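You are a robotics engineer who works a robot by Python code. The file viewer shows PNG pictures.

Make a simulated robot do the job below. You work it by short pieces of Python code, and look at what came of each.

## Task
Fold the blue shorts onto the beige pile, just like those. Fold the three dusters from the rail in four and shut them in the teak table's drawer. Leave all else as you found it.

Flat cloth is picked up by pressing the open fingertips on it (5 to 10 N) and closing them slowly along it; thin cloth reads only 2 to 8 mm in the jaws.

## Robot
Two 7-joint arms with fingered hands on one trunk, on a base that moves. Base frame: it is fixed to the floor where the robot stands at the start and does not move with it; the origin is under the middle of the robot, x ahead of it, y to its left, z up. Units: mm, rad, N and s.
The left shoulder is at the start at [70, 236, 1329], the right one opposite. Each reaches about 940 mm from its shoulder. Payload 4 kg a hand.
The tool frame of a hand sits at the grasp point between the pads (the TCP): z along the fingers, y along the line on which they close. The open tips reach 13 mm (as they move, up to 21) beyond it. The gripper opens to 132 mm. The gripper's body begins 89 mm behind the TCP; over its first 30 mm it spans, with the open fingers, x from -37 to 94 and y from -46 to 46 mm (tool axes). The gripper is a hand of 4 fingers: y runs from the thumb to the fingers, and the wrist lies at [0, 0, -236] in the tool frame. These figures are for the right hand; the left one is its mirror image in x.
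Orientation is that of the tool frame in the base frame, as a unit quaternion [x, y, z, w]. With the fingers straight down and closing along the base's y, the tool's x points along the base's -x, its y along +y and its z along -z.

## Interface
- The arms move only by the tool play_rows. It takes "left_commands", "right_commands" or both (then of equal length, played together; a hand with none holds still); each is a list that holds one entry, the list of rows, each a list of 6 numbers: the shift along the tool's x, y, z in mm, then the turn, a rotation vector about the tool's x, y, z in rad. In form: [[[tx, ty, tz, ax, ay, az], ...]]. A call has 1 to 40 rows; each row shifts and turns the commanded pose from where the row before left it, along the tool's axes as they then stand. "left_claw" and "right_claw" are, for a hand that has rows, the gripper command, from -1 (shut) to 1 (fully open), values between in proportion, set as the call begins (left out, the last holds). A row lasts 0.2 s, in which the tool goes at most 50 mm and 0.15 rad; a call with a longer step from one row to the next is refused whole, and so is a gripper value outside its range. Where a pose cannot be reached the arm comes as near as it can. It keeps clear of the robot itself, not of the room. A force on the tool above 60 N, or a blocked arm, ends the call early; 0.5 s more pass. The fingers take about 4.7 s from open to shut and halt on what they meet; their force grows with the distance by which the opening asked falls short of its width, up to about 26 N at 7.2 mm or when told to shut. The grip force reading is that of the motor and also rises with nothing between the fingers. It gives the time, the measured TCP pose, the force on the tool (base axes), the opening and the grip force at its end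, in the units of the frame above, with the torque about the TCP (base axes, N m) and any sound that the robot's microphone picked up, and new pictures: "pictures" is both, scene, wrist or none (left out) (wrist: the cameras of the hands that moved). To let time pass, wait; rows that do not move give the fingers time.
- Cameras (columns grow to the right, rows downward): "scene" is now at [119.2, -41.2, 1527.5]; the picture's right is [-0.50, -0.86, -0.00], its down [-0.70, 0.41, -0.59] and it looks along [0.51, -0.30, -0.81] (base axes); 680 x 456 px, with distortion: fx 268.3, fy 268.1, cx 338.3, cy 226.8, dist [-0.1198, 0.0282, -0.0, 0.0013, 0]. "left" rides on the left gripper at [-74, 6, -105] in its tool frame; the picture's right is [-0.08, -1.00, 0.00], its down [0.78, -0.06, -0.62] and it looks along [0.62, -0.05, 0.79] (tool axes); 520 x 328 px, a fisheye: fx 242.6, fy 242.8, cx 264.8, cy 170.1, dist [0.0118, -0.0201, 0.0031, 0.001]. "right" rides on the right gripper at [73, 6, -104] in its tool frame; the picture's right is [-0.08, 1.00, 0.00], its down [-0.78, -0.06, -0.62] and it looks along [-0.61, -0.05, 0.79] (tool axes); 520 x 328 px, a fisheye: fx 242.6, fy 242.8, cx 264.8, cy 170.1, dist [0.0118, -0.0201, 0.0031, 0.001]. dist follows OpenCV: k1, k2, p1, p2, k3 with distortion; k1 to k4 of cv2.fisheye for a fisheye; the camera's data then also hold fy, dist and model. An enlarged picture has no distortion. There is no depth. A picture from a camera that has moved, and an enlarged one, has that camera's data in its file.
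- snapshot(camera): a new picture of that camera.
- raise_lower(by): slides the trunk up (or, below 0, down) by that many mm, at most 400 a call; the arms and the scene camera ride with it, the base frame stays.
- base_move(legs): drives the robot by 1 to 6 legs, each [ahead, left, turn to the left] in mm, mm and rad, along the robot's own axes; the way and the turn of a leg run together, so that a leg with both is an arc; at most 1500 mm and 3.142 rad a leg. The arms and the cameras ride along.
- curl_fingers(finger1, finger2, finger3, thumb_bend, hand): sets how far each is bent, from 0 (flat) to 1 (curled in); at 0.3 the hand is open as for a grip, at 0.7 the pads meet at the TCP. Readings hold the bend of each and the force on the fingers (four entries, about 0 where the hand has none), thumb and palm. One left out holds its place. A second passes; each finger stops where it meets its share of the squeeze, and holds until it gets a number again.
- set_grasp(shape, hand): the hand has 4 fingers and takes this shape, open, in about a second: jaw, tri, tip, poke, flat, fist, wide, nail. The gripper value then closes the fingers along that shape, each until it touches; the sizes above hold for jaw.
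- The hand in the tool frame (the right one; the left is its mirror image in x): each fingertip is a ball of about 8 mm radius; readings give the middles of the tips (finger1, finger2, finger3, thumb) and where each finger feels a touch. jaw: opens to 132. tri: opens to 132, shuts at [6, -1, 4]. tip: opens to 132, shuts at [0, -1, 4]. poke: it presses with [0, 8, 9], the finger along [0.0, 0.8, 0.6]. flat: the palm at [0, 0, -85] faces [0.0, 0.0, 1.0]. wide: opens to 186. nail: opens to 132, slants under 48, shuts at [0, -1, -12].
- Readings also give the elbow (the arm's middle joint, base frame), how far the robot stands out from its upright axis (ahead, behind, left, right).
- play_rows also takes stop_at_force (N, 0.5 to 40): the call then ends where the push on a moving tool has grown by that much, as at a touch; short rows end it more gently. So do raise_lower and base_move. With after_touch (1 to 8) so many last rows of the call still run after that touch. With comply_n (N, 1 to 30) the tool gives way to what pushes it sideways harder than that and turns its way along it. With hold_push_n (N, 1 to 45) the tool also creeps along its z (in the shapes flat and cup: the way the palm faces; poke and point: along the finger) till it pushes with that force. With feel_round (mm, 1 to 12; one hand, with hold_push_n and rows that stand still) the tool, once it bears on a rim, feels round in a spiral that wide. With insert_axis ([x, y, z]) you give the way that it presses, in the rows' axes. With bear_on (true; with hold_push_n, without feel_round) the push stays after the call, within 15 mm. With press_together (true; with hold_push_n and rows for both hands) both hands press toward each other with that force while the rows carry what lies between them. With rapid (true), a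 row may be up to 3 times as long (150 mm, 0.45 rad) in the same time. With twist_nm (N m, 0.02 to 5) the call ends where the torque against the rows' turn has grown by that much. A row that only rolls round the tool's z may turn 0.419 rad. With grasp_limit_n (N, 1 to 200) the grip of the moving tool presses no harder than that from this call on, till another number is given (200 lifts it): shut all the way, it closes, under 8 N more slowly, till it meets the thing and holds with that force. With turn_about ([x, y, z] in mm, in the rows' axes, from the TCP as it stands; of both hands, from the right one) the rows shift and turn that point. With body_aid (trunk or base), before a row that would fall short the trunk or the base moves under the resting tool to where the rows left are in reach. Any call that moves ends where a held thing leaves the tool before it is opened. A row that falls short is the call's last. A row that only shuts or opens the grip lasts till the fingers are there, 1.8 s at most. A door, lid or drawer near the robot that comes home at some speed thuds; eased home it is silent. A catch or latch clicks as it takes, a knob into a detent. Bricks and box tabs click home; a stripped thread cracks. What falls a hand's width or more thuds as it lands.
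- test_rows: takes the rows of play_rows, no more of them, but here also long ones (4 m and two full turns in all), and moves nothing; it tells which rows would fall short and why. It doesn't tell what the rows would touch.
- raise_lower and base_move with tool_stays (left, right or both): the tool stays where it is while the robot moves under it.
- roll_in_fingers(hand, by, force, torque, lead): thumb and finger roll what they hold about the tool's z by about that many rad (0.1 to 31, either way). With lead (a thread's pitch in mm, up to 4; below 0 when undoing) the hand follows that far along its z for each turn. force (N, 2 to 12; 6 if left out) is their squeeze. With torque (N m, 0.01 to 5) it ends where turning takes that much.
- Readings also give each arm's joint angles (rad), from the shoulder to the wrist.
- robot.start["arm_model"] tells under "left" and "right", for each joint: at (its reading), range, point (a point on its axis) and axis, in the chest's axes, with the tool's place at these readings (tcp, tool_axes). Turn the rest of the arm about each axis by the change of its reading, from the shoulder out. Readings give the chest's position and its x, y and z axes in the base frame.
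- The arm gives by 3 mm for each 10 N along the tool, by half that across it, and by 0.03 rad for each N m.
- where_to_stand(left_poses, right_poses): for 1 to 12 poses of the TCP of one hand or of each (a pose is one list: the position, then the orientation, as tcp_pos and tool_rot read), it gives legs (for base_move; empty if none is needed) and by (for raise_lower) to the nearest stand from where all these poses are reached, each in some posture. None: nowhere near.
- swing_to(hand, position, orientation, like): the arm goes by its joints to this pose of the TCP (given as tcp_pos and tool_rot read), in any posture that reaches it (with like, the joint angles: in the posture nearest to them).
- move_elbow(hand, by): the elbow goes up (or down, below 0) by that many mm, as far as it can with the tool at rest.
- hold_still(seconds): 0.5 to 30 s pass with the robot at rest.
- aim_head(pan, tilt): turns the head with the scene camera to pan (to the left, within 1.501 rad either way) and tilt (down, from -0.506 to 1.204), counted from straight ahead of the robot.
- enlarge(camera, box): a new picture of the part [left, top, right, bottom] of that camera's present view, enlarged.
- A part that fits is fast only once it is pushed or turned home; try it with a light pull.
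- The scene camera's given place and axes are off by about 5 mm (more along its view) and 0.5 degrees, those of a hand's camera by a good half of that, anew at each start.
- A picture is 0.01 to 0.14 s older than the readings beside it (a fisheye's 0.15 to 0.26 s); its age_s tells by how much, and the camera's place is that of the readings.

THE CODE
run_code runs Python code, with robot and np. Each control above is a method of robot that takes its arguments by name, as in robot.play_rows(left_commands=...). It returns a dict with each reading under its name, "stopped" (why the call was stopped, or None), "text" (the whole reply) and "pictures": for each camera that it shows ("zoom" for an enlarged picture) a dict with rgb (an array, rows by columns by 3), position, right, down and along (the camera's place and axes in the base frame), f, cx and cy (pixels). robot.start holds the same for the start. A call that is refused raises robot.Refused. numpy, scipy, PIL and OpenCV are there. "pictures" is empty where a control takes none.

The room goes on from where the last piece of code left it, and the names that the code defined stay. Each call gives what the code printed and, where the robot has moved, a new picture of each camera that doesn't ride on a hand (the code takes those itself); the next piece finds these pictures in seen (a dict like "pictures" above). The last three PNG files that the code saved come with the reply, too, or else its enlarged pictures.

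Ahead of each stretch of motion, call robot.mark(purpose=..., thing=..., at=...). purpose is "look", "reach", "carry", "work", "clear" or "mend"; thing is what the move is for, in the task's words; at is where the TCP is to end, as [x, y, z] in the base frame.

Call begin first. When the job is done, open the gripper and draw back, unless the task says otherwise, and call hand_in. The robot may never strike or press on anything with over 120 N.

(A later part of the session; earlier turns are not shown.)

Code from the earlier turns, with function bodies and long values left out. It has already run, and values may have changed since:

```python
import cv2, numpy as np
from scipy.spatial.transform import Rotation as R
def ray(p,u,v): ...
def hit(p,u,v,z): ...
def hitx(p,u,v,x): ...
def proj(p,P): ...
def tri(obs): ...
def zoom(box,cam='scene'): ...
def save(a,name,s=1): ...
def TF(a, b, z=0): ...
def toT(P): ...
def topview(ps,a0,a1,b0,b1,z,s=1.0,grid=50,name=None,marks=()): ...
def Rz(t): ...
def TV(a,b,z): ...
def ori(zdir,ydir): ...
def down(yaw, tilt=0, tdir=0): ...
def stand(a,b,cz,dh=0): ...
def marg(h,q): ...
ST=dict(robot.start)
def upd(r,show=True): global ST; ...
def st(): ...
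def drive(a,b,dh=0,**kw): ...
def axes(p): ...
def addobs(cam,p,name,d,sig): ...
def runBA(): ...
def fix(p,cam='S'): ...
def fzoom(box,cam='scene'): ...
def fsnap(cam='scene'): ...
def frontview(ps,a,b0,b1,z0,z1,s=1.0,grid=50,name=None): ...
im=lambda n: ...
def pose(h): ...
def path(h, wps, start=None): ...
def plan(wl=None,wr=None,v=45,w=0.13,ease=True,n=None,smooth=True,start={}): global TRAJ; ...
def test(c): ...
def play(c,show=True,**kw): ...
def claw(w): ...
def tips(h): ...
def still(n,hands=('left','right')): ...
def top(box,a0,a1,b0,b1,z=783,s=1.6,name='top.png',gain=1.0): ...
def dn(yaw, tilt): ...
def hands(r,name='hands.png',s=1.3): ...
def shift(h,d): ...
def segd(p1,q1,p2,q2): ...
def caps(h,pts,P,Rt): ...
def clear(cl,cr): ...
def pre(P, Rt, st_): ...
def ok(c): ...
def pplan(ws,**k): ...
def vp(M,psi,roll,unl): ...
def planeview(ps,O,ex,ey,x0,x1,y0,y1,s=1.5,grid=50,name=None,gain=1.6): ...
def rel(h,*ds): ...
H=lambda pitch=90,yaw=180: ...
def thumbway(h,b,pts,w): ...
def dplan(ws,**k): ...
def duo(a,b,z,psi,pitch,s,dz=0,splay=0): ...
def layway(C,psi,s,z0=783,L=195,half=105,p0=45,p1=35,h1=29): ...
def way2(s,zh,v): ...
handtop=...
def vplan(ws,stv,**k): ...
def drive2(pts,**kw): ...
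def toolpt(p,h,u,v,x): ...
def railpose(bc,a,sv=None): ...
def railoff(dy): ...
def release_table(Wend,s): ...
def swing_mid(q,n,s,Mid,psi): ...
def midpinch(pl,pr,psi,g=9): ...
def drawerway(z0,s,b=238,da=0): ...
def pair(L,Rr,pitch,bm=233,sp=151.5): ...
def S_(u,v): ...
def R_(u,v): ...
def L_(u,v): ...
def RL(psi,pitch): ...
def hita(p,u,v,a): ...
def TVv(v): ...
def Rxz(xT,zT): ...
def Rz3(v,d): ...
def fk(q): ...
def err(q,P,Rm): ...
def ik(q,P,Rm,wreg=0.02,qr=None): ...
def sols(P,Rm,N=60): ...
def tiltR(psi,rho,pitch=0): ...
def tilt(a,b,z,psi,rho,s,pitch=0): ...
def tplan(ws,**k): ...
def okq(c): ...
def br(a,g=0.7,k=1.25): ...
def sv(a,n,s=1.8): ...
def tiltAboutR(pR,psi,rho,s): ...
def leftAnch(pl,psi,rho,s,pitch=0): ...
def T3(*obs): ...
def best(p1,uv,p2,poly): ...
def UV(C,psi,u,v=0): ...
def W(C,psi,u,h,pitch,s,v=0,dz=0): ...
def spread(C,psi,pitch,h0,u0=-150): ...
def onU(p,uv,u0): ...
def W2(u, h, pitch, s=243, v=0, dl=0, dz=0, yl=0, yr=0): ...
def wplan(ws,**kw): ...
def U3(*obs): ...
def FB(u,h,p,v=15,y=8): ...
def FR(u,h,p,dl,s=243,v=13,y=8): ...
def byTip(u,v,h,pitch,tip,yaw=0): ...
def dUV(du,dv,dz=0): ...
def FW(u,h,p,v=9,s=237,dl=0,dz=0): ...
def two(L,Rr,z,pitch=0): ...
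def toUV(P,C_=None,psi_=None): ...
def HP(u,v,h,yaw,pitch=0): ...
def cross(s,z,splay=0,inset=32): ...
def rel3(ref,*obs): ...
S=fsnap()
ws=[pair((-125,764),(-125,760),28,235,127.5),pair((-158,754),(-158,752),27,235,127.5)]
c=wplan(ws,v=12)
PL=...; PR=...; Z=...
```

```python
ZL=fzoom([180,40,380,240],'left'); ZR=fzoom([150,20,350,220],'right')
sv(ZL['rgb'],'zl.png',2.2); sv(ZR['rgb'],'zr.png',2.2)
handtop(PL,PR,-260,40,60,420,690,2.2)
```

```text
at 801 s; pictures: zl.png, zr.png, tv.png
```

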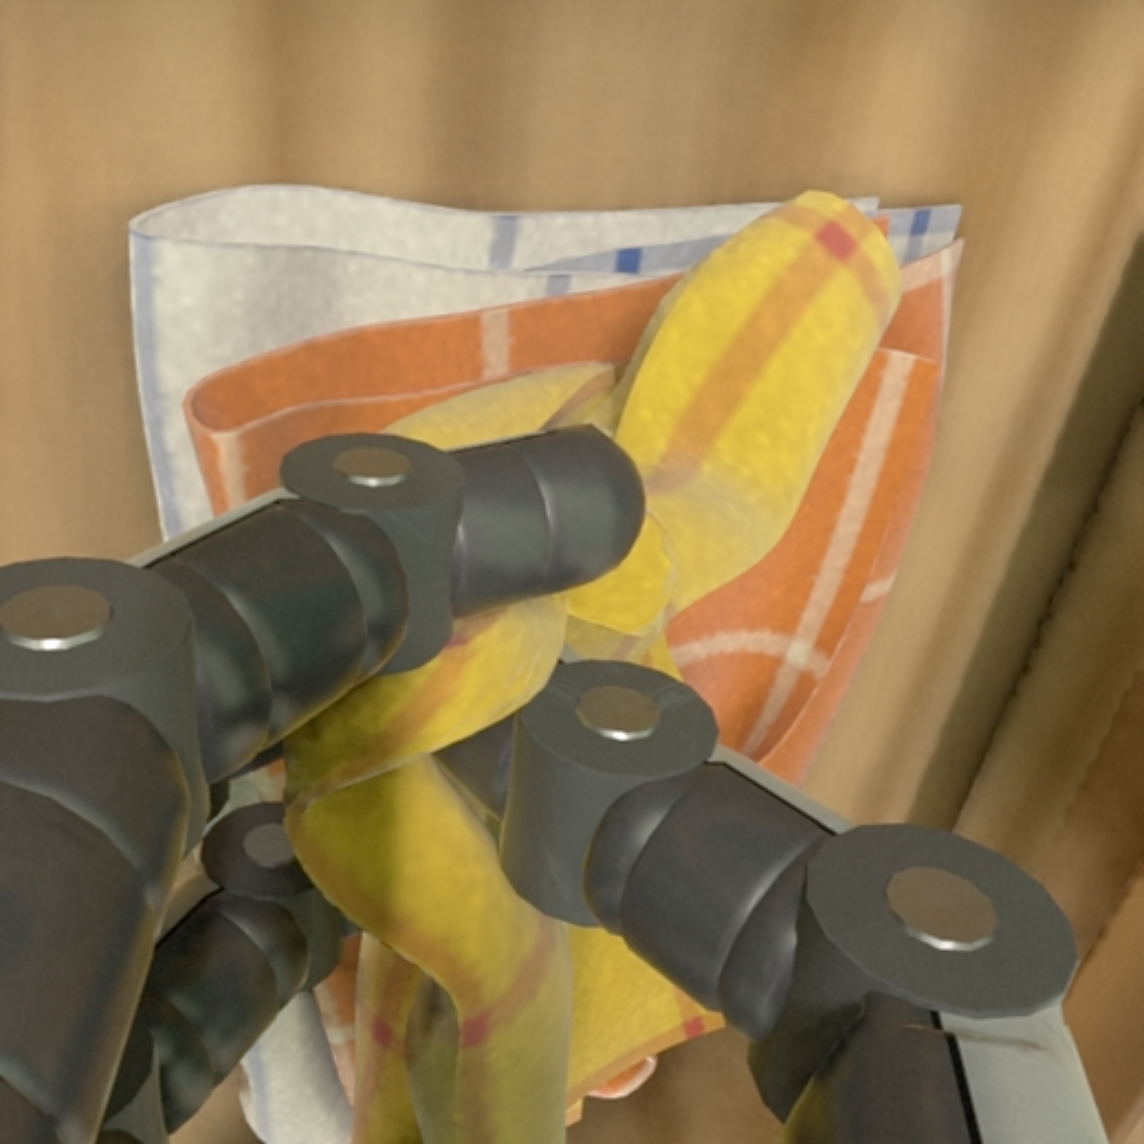

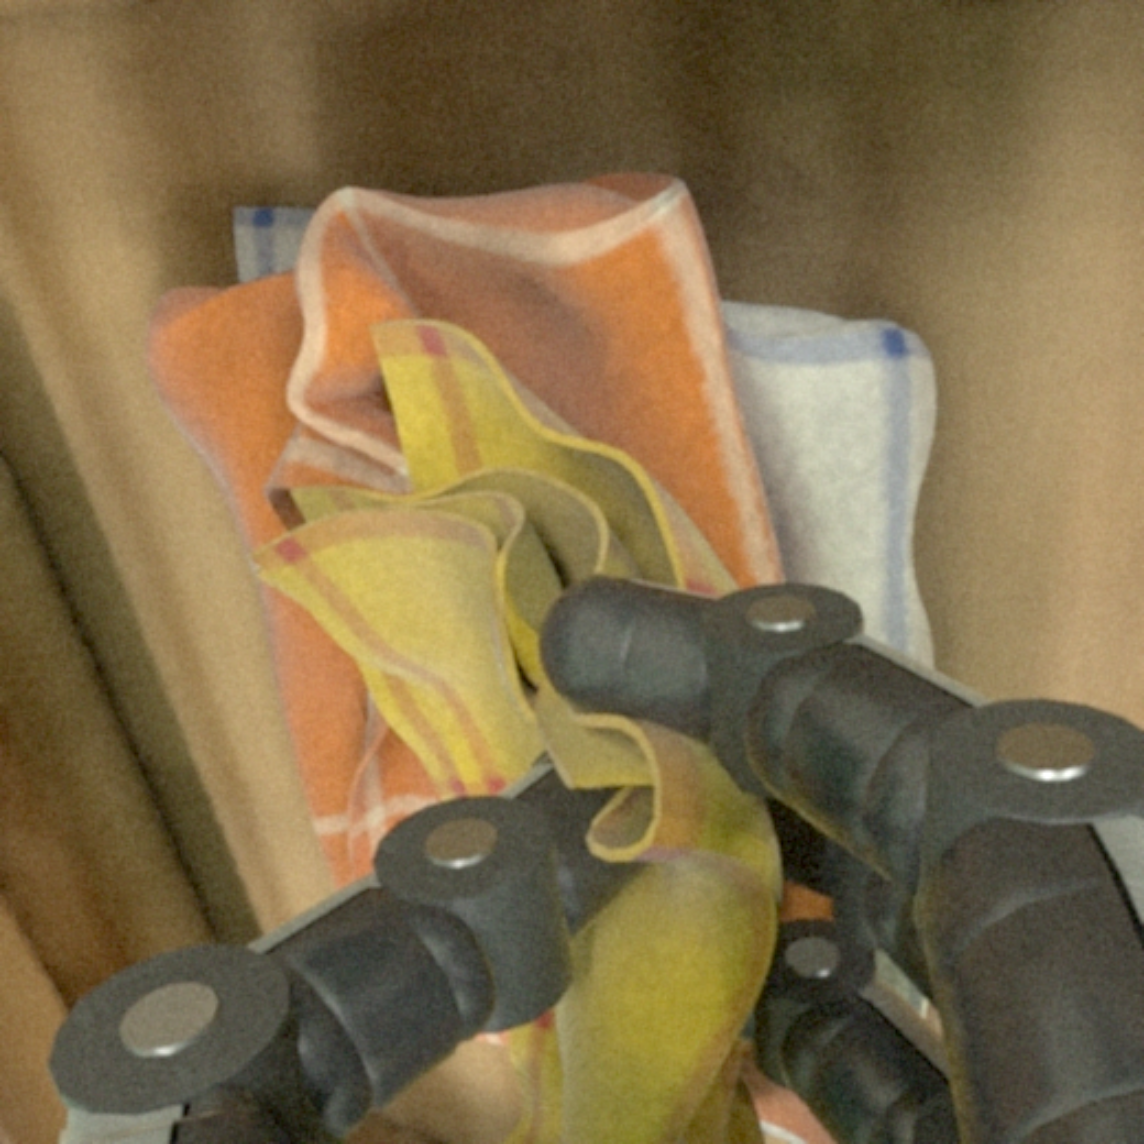

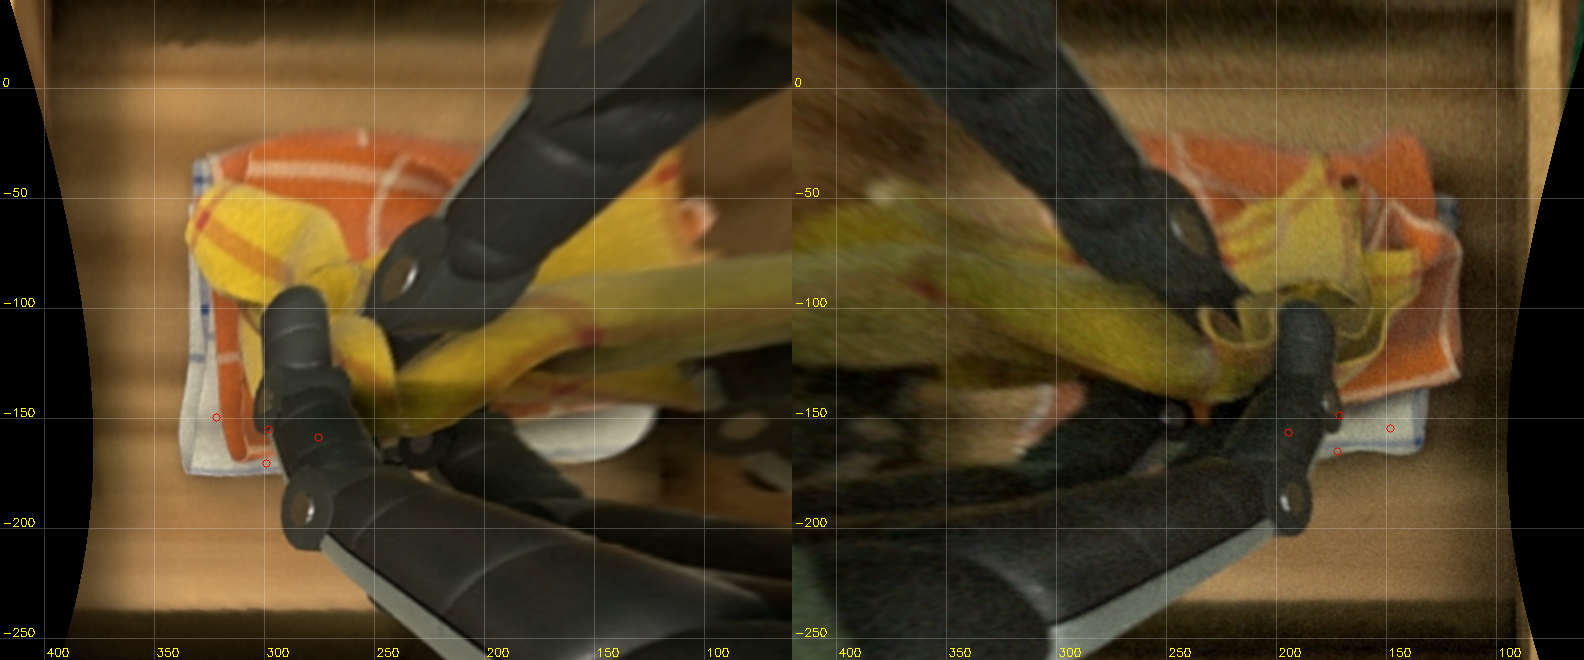

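```python
PL0,PR0,ZL0,ZR0=PL,PR,ZL,ZR
ws=[pair((-172,742),(-170,742),23,235,127.5),pair((-184,728),(-180,728),18,235,127.5)]
c=wplan(ws,v=9)
if ok(c):
    r=play(c,stop_at_force=8)
    PL=fsnap('left');PR=fsnap('right')
    ZL=fzoom([180,40,400,260],'left'); ZR=fzoom([130,20,350,240],'right')
    sv(np.hstack([ZL['rgb'],ZR['rgb']]),'zl.png',1.6)
    Z=fzoom([290,260,420,380]); sv(Z['rgb'],'z.png',1.4)
    handtop(PL,PR,-280,20,60,420,690,2.2)
```

```text
7 rows: every row is in reach
t=803.3 stopped=None base=[95.4, -310.1, -0.139] T=[-539.   268.4] cz=1325
  left T [-183.6  298.   728.8] F [2.1, -1.5, 1.0] w 0.0 g 16.0 q [1.17, 0.13, -2.19, 1.78, -1.02, -0.84, 0.09] elb [-157.3  522.  1172. ]
  right T [-179.9  171.4  728.2] F [0.9, 1.7, -0.4] w 1.5 g 16.5 q [1.16, 0.38, -2.19, 1.9, -0.85, -0.92, -0.2] elb [-172.4  -73.  1174.7]
at 803 s; pictures: scene, zl.png, z.png, tv.png
```

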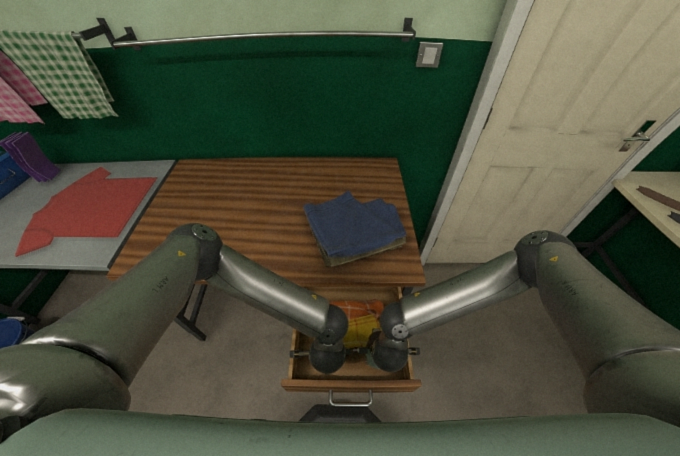

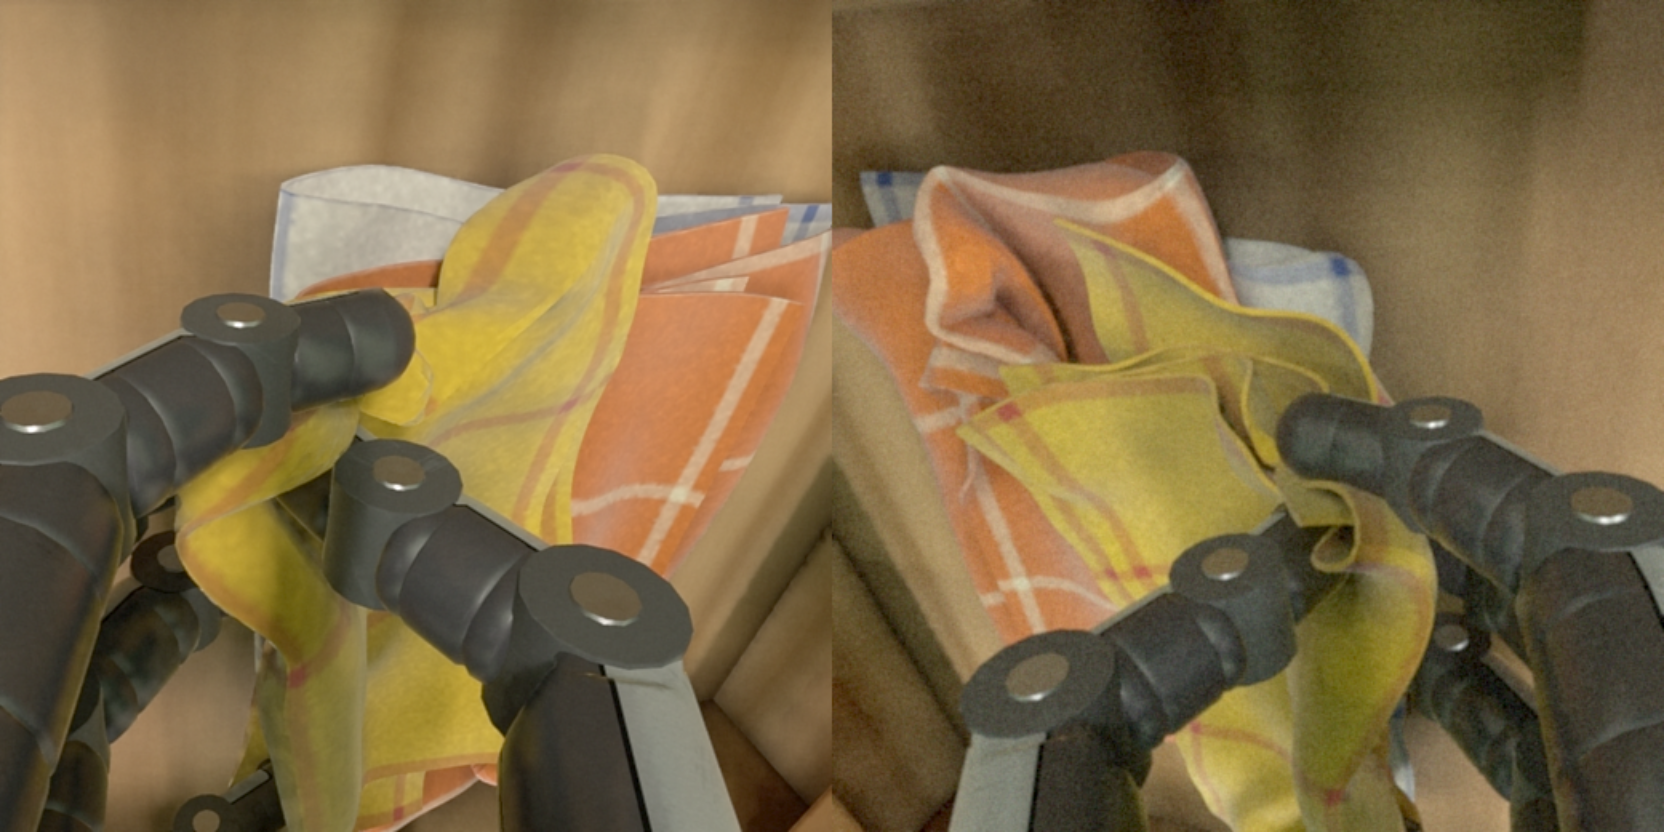

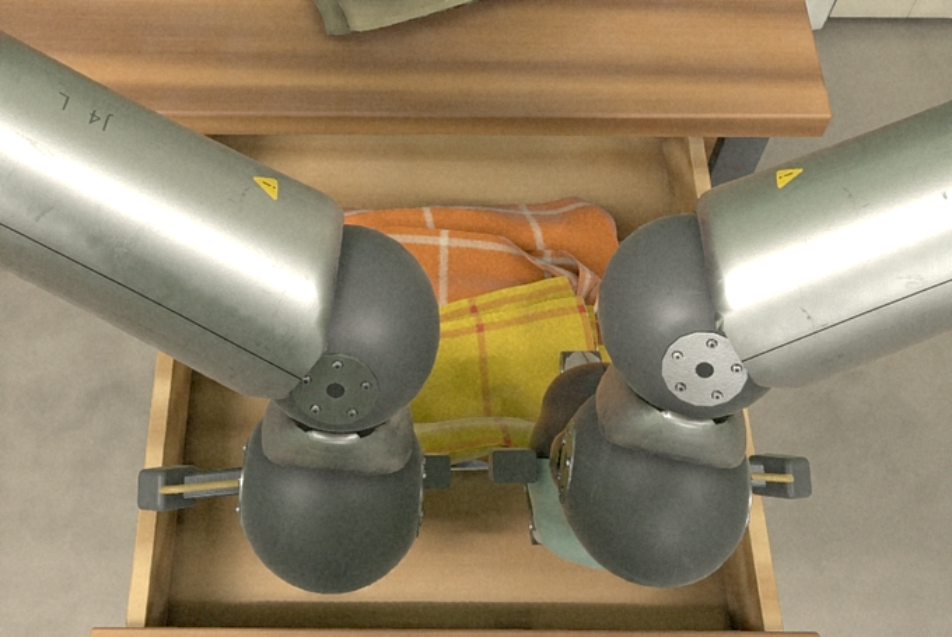

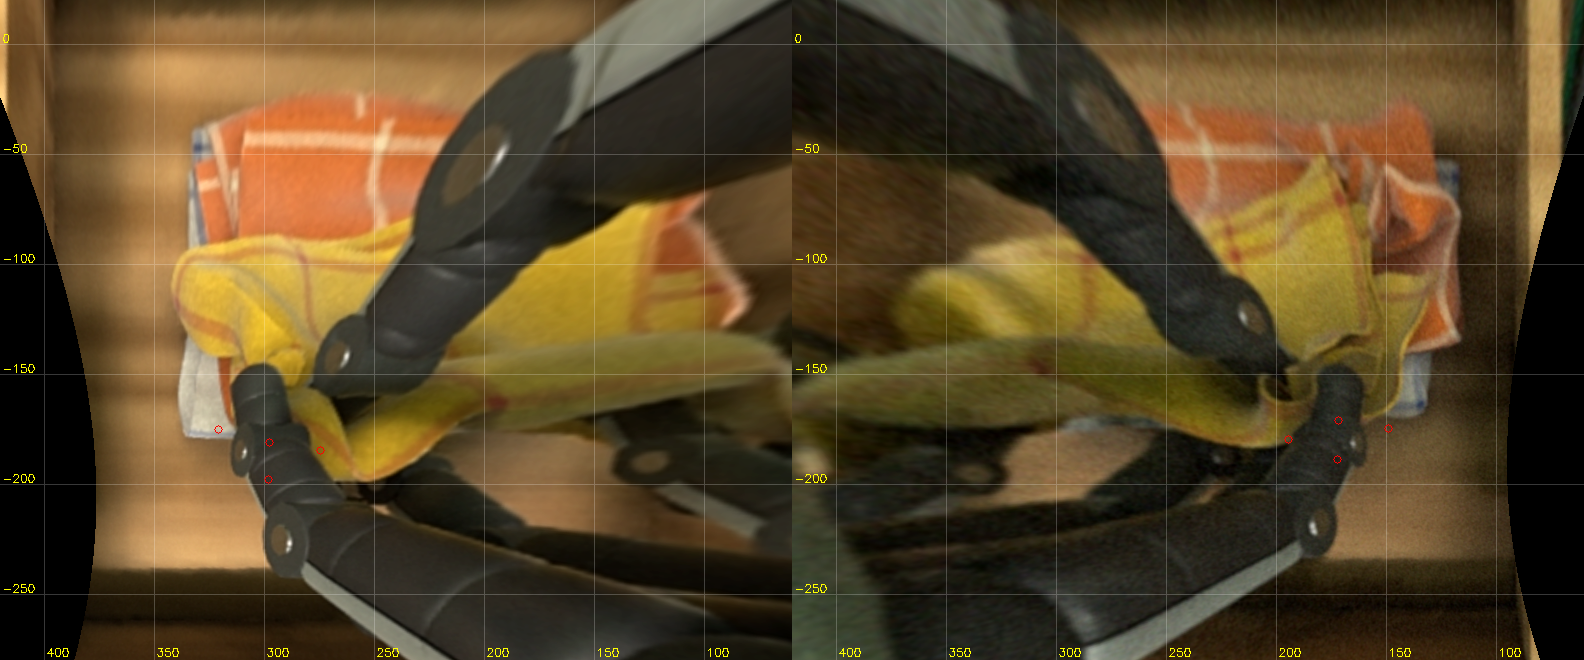

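```python
ZL=fzoom([235,85,315,165],'left'); sv(ZL['rgb'],'zl.png',1.8)
ZR=fzoom([200,150,360,320],'right'); sv(ZR['rgb'],'zr.png',1.8)
sv(np.hstack([PL['rgb'],PR['rgb']]),'h.png',1.6)
```

```text
at 803 s; pictures: zl.png, zr.png, h.png
```

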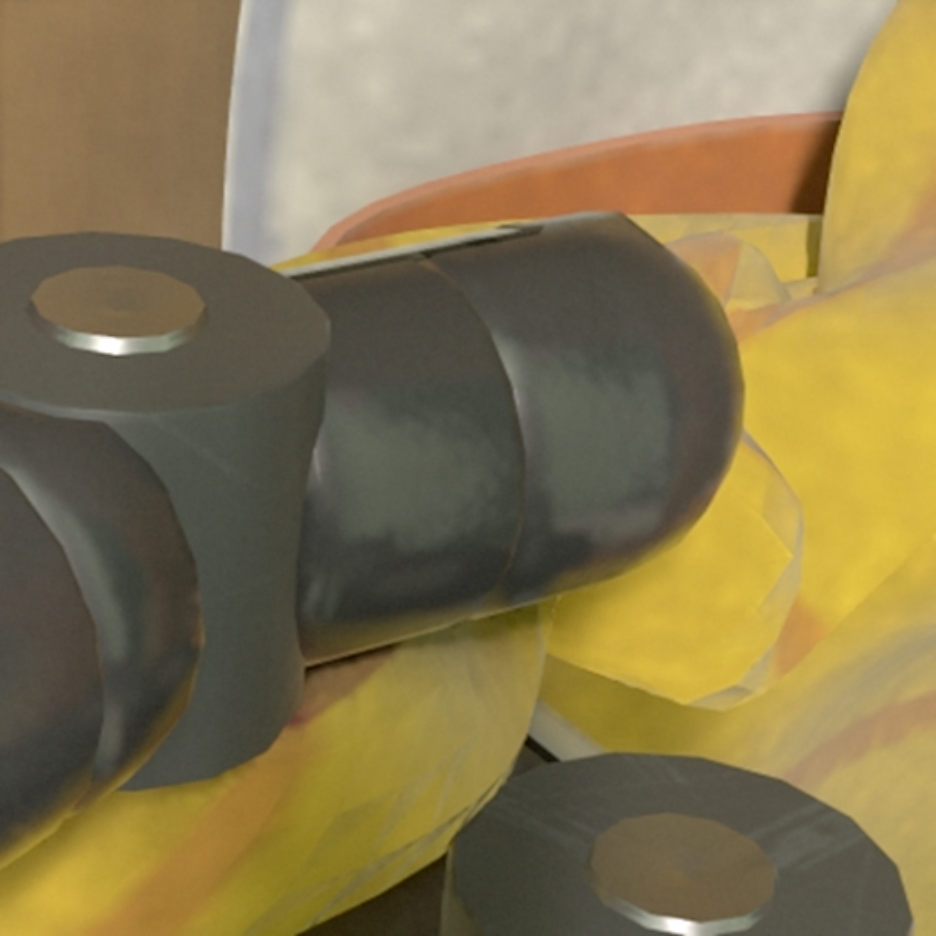

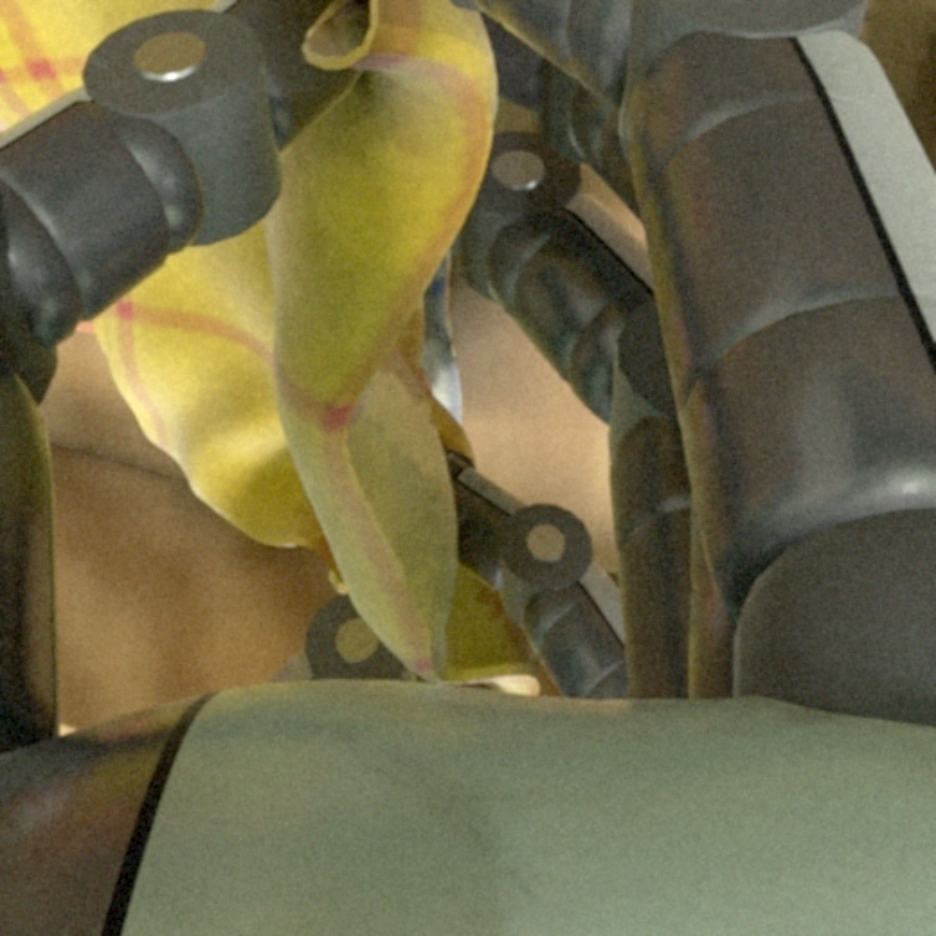

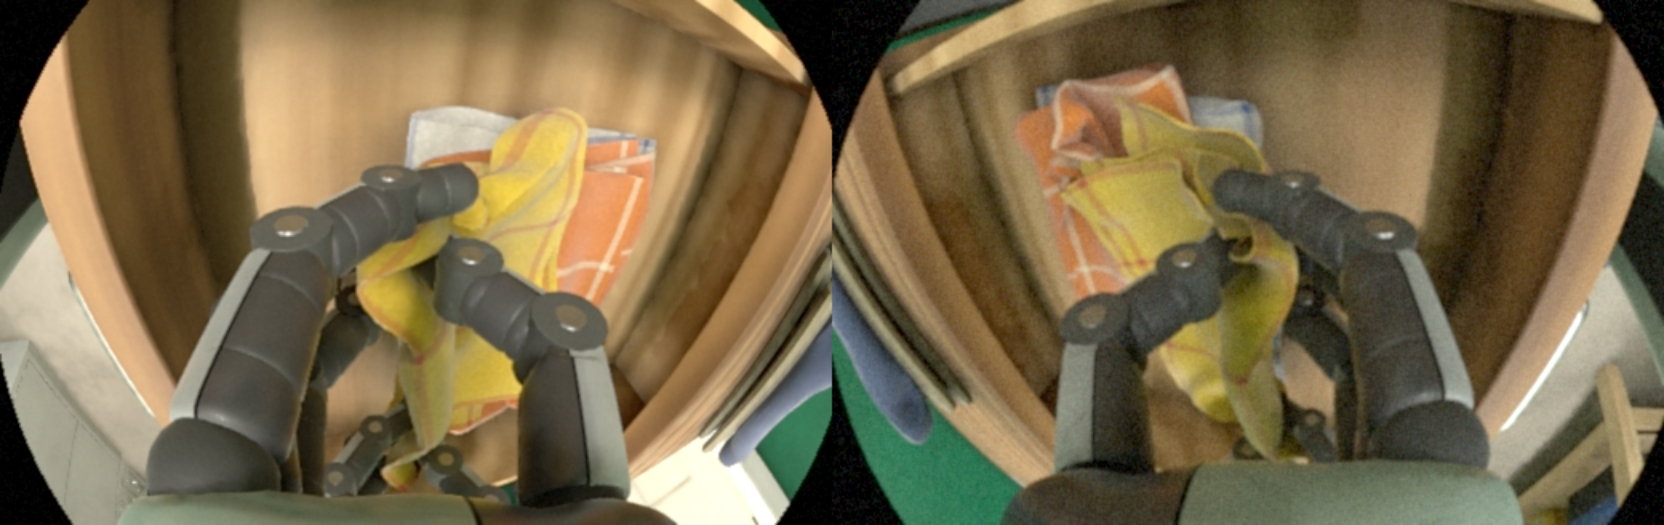

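```python
ws=[pair((-187,714),(-183,714),12,235,127.5)]
c=wplan(ws,v=6,w=0.05)
if ok(c):
    r=play(c,stop_at_force=6)
    robot.mark(purpose='clear',thing='yellow duster',at=TF(-185,235,714).tolist())
    r=play(still(9),left_claw=claw(60),right_claw=claw(60),grasp_limit_n=200)
    PL=fsnap('left');PR=fsnap('right')
    sv(np.hstack([PL['rgb'],PR['rgb']]),'h.png',1.6)
    Z=fzoom([290,260,420,380]); sv(Z['rgb'],'z.png',1.4)
    print(tips('left'),tips('right'))
```

```text
5 rows: every row is in reach
t=804.8 stopped=None base=[95.4, -310.1, -0.139] T=[-539.   268.4] cz=1326
  left T [-187.2  298.9  714.2] F [1.7, -2.0, 1.3] w 0.0 g 15.9 q [1.17, 0.14, -2.19, 1.73, -0.95, -0.7, 0.0] elb [-157.3  528.3 1173.8]
  right T [-183.5  171.7  714.4] F [0.6, 2.3, -0.2] w 1.5 g 16.0 q [1.14, 0.38, -2.16, 1.83, -0.87, -0.77, -0.23] elb [-172.7  -71.1 1173.1]
t=807.5 stopped=None base=[95.4, -310.1, -0.139] T=[-539.   268.4] cz=1326
  left T [-187.5  299.4  713.9] F [2.3, 0.2, 1.1] w 60.0 g 0.0 q [1.17, 0.14, -2.19, 1.73, -0.95, -0.71, 0.0] elb [-157.3  528.3 1173.8]
  right T [-183.3  171.2  714.5] F [0.7, -0.3, -0.3] w 59.4 g 0.0 q [1.14, 0.38, -2.16, 1.83, -0.87, -0.77, -0.23] elb [-172.3  -72.2 1173.1]
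[[-223.7  321.6  700.5]
 [-224.4  297.3  701. ]
 [-223.4  275.3  701.3]
 [-147.   301.   718.5]] [[-219.8  148.3  702.3]
 [-219.4  171.2  702.1]
 [-219.4  194.7  700.6]
 [-145.2  171.6  719.5]]
at 808 s; pictures: scene, h.png, z.png
```

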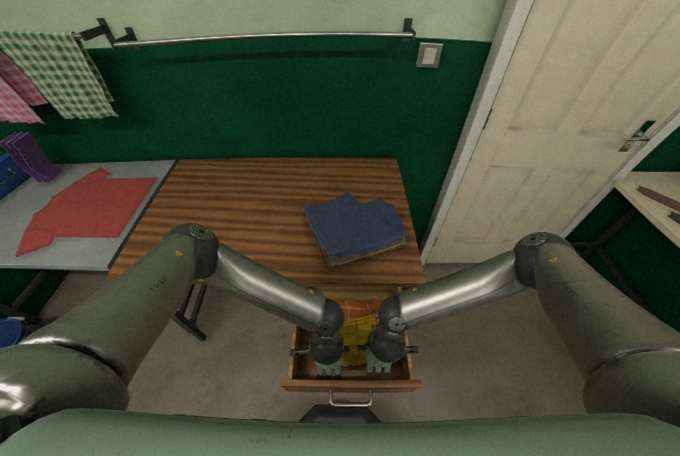

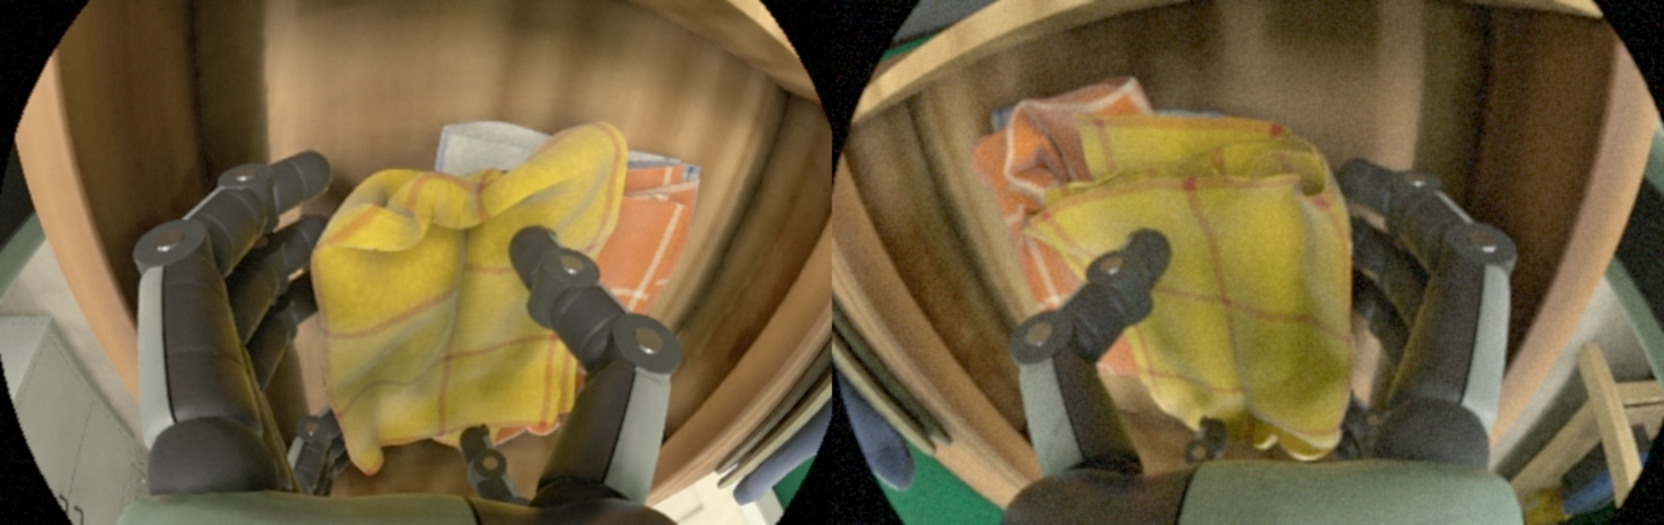

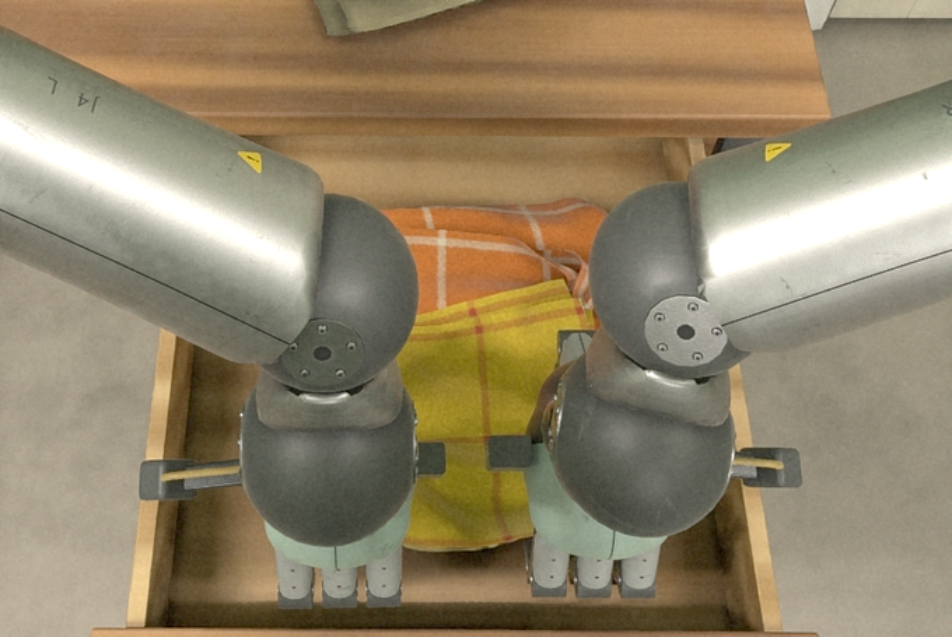

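```python
print({k:v for k,v in ST.items() if 'left' in k and k not in('text',)})
ZL=fzoom([150,90,290,230],'left'); ZR=fzoom([270,80,410,220],'right')
sv(np.hstack([ZL['rgb'],ZR['rgb']]),'zl.png',1.6)
```

```text
{'left_tcp_pos': [447.7, -329.1, 713.9], 'left_tool_rot': [-0.66, 0.744, -0.079, 0.07], 'left_ft_force': [2.3, 0.2, 1.1], 'left_torque': [-0.04, 0.43, -0.02], 'left_width': 60.0, 'left_gripper_force': 0.0, 'left_shape': 'jaw', 'left_bend': [0.52, 0.52, 0.52, 0.52], 'left_finger forces': [0.0, 0.1, 0.1, 0.0, 0.0, 0.1], 'left_fingertips': [[-23.0, 37.7, 5.6], [1.3, 38.8, 4.9], [23.3, 38.3, 4.7], [-0.7, -40.6, 4.0]], 'left_joint angles': [1.171, 0.143, -2.192, 1.73, -0.951, -0.707, 0.005], 'left_elbow': [510.0, -106.8, 1173.8], 'trunk travel left (down, up)': [-805.0, 135.0], "left joints allow a turn about the tool's z of": [3.316, -6.283], 'left_mean force': [2.06, -0.07, 1.14], 'left hand out of reach, approached as far as the arm can': 'row 1', 'left_touch': [None, [0.2, 1.0, 3.9], None, [0.0, -13.4, 2.2]], 'left_still pressing with': 5}
at 808 s; pictures: zl.png
```

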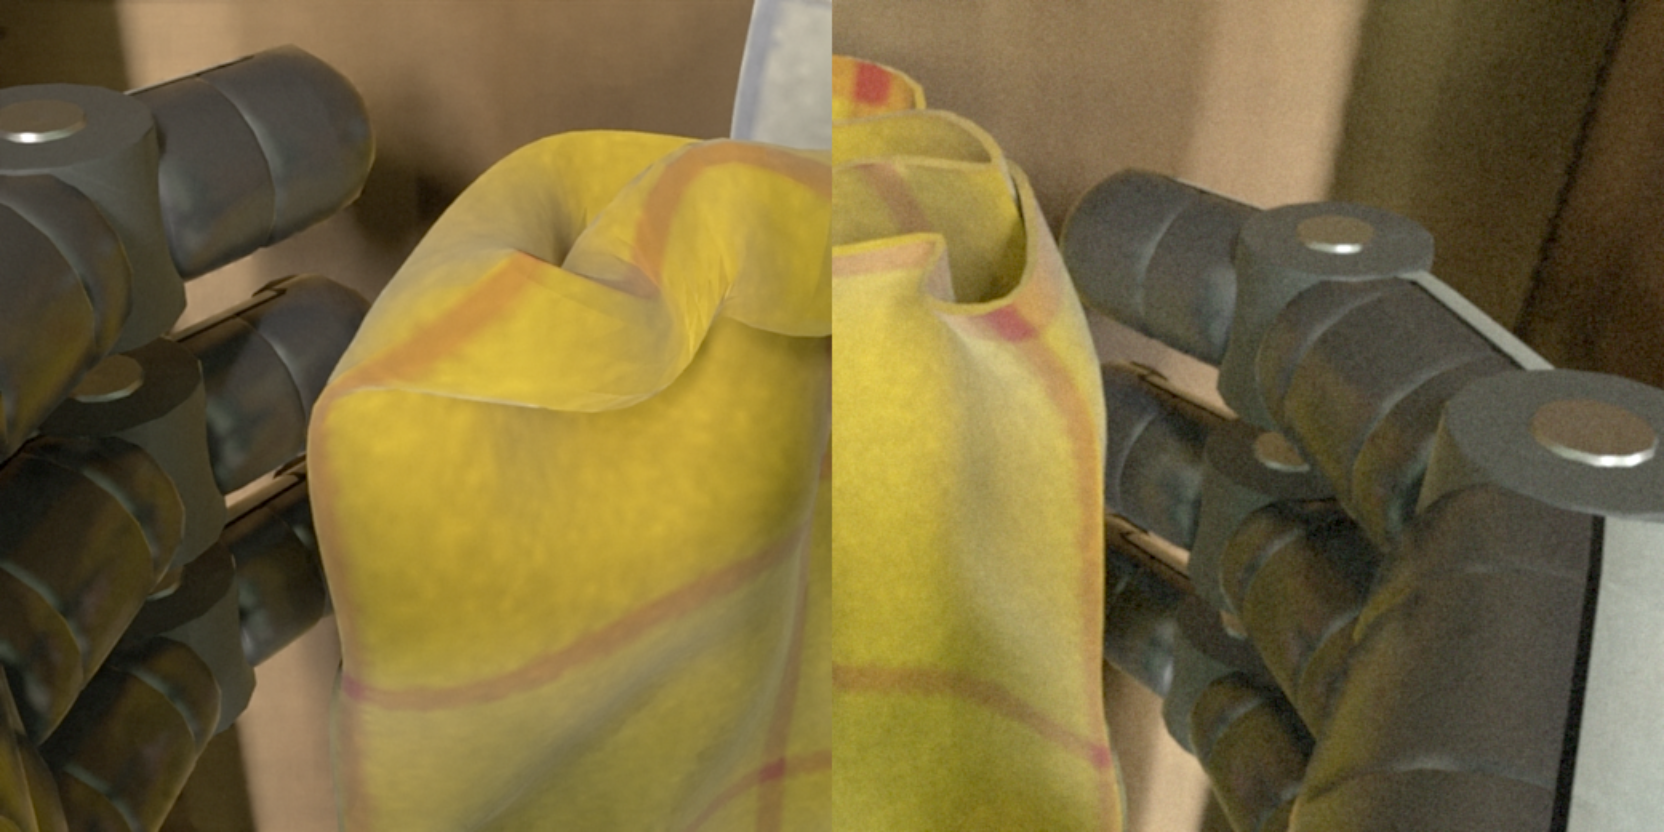

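```python
p,Rm=pose('left')
for nm,(u,v) in dict(PIP=(165,243),DIP=(240,174)).items():
    o,d=ray(PL,u/1.6,v/1.6); ot=Rm.T@(o-p); dt=Rm.T@d
    X=ot+dt*(-34-ot[0])/dt[0]; print(nm,X.round(1),toT(p+Rm@X))
# front panel top inner edge as seen by left cam
for (u,v) in [(85,200),(120,330),(70,60)]:
    print(toT(hit(PL,u/1.6,v/1.6,747)))
sv(PL['rgb'],'h.png',2.4)
```

```text
PIP [-34.   54.3 -47.9] [-251.4  332.   749.3]
DIP [-34.   50.6 -14.6] [-240.8  332.2  717.5]
[-270.4  342.9  747. ]
[-276.4  304.7  747. ]
[-266.7  372.5  747. ]
at 808 s; pictures: h.png
```

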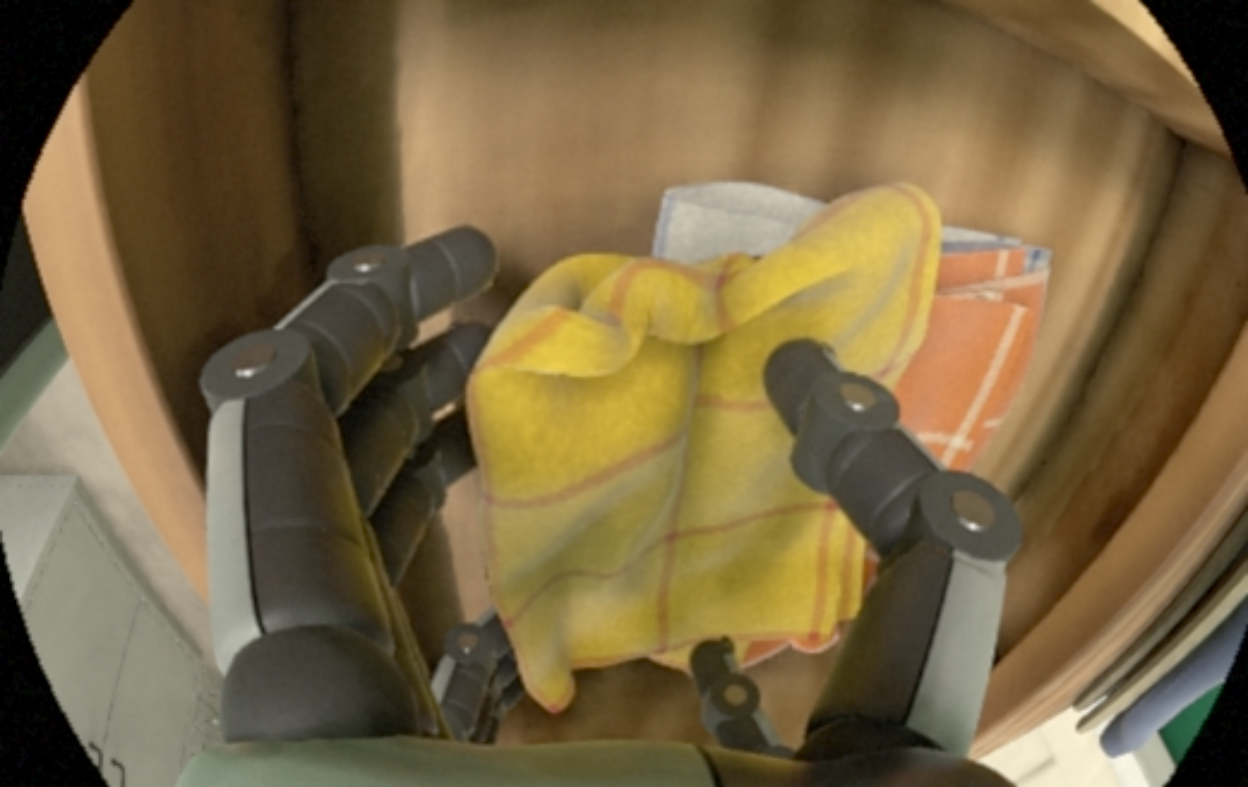

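```python
robot.mark(purpose='clear',thing='yellow duster',at=TF(-200,235,830).tolist())
c1=wplan([pair((-187,719),(-185,719),11,235,128)],n=3,ease=False)
c2=None
ws=[pair((-187,719),(-185,719),11,235,128),pair((-189,730),(-189,730),10,235,129),pair((-197,765),(-197,765),10,235,134),pair((-200,830),(-200,830),12,235,170)]
# slow start: three short rows, then speed up
P=[(-187,715.5,-183.7,12),(-187,717,-184.5,11.6),(-187,719,-185.3,11.2),(-187.5,722,-186.5,10.8),(-188.5,727,-188,10.4),(-190.5,736,-190.5,10),(-194,752,-194,10),(-197,774,-197,10),(-199,798,-199,11),(-200,818,-200,11.6),(-200,830,-200,12)]
sp=[128,128,128,128,128.5,129.5,132,140,153,164,170]
W=[pair((a,z),(ar,z),pt,235.3,s_) for (a,z,ar,pt),s_ in zip(P,sp)]
def rows_of(h,ps):
    p,M=pose(h); out=[]
    for q,N in ps:
        out.append([float(x) for x in np.r_[M.T@(q-p),R.from_matrix(M.T@N).as_rotvec()]]); p,M=q,N
    return [out]
c={'left_commands':rows_of('left',[w[0] for w in W]),'right_commands':rows_of('right',[w[1] for w in W])}
if ok(c):
    r=play(c,left_claw=claw(78),right_claw=claw(80))
    PL=fsnap('left');PR=fsnap('right')
    sv(np.hstack([PL['rgb'],PR['rgb']]),'h.png',1.6)
    handtop(PL,PR,-280,20,60,420,690,2.2)
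    Z=fzoom([290,260,420,380]); sv(Z['rgb'],'z.png',1.4)
```

```text
11 rows: every row is in reach
t=810.2 stopped=None base=[95.4, -310.1, -0.139] T=[-539.   268.4] cz=1325
  left T [-199.5  320.9  830.6] F [2.3, 0.2, 0.9] w 77.1 g 0.0 q [1.37, 0.23, -2.07, 2.1, -1.26, -0.64, 0.3] elb [-135.8  554.3 1240.9]
  right T [-199.6  149.   830. ] F [0.9, -0.2, -0.8] w 78.0 g 0.2 q [1.34, 0.46, -2.07, 2.2, -1.22, -0.72, 0.14] elb [-156.7  -97.1 1237.3]
at 810 s; pictures: scene, h.png, tv.png, z.png
```

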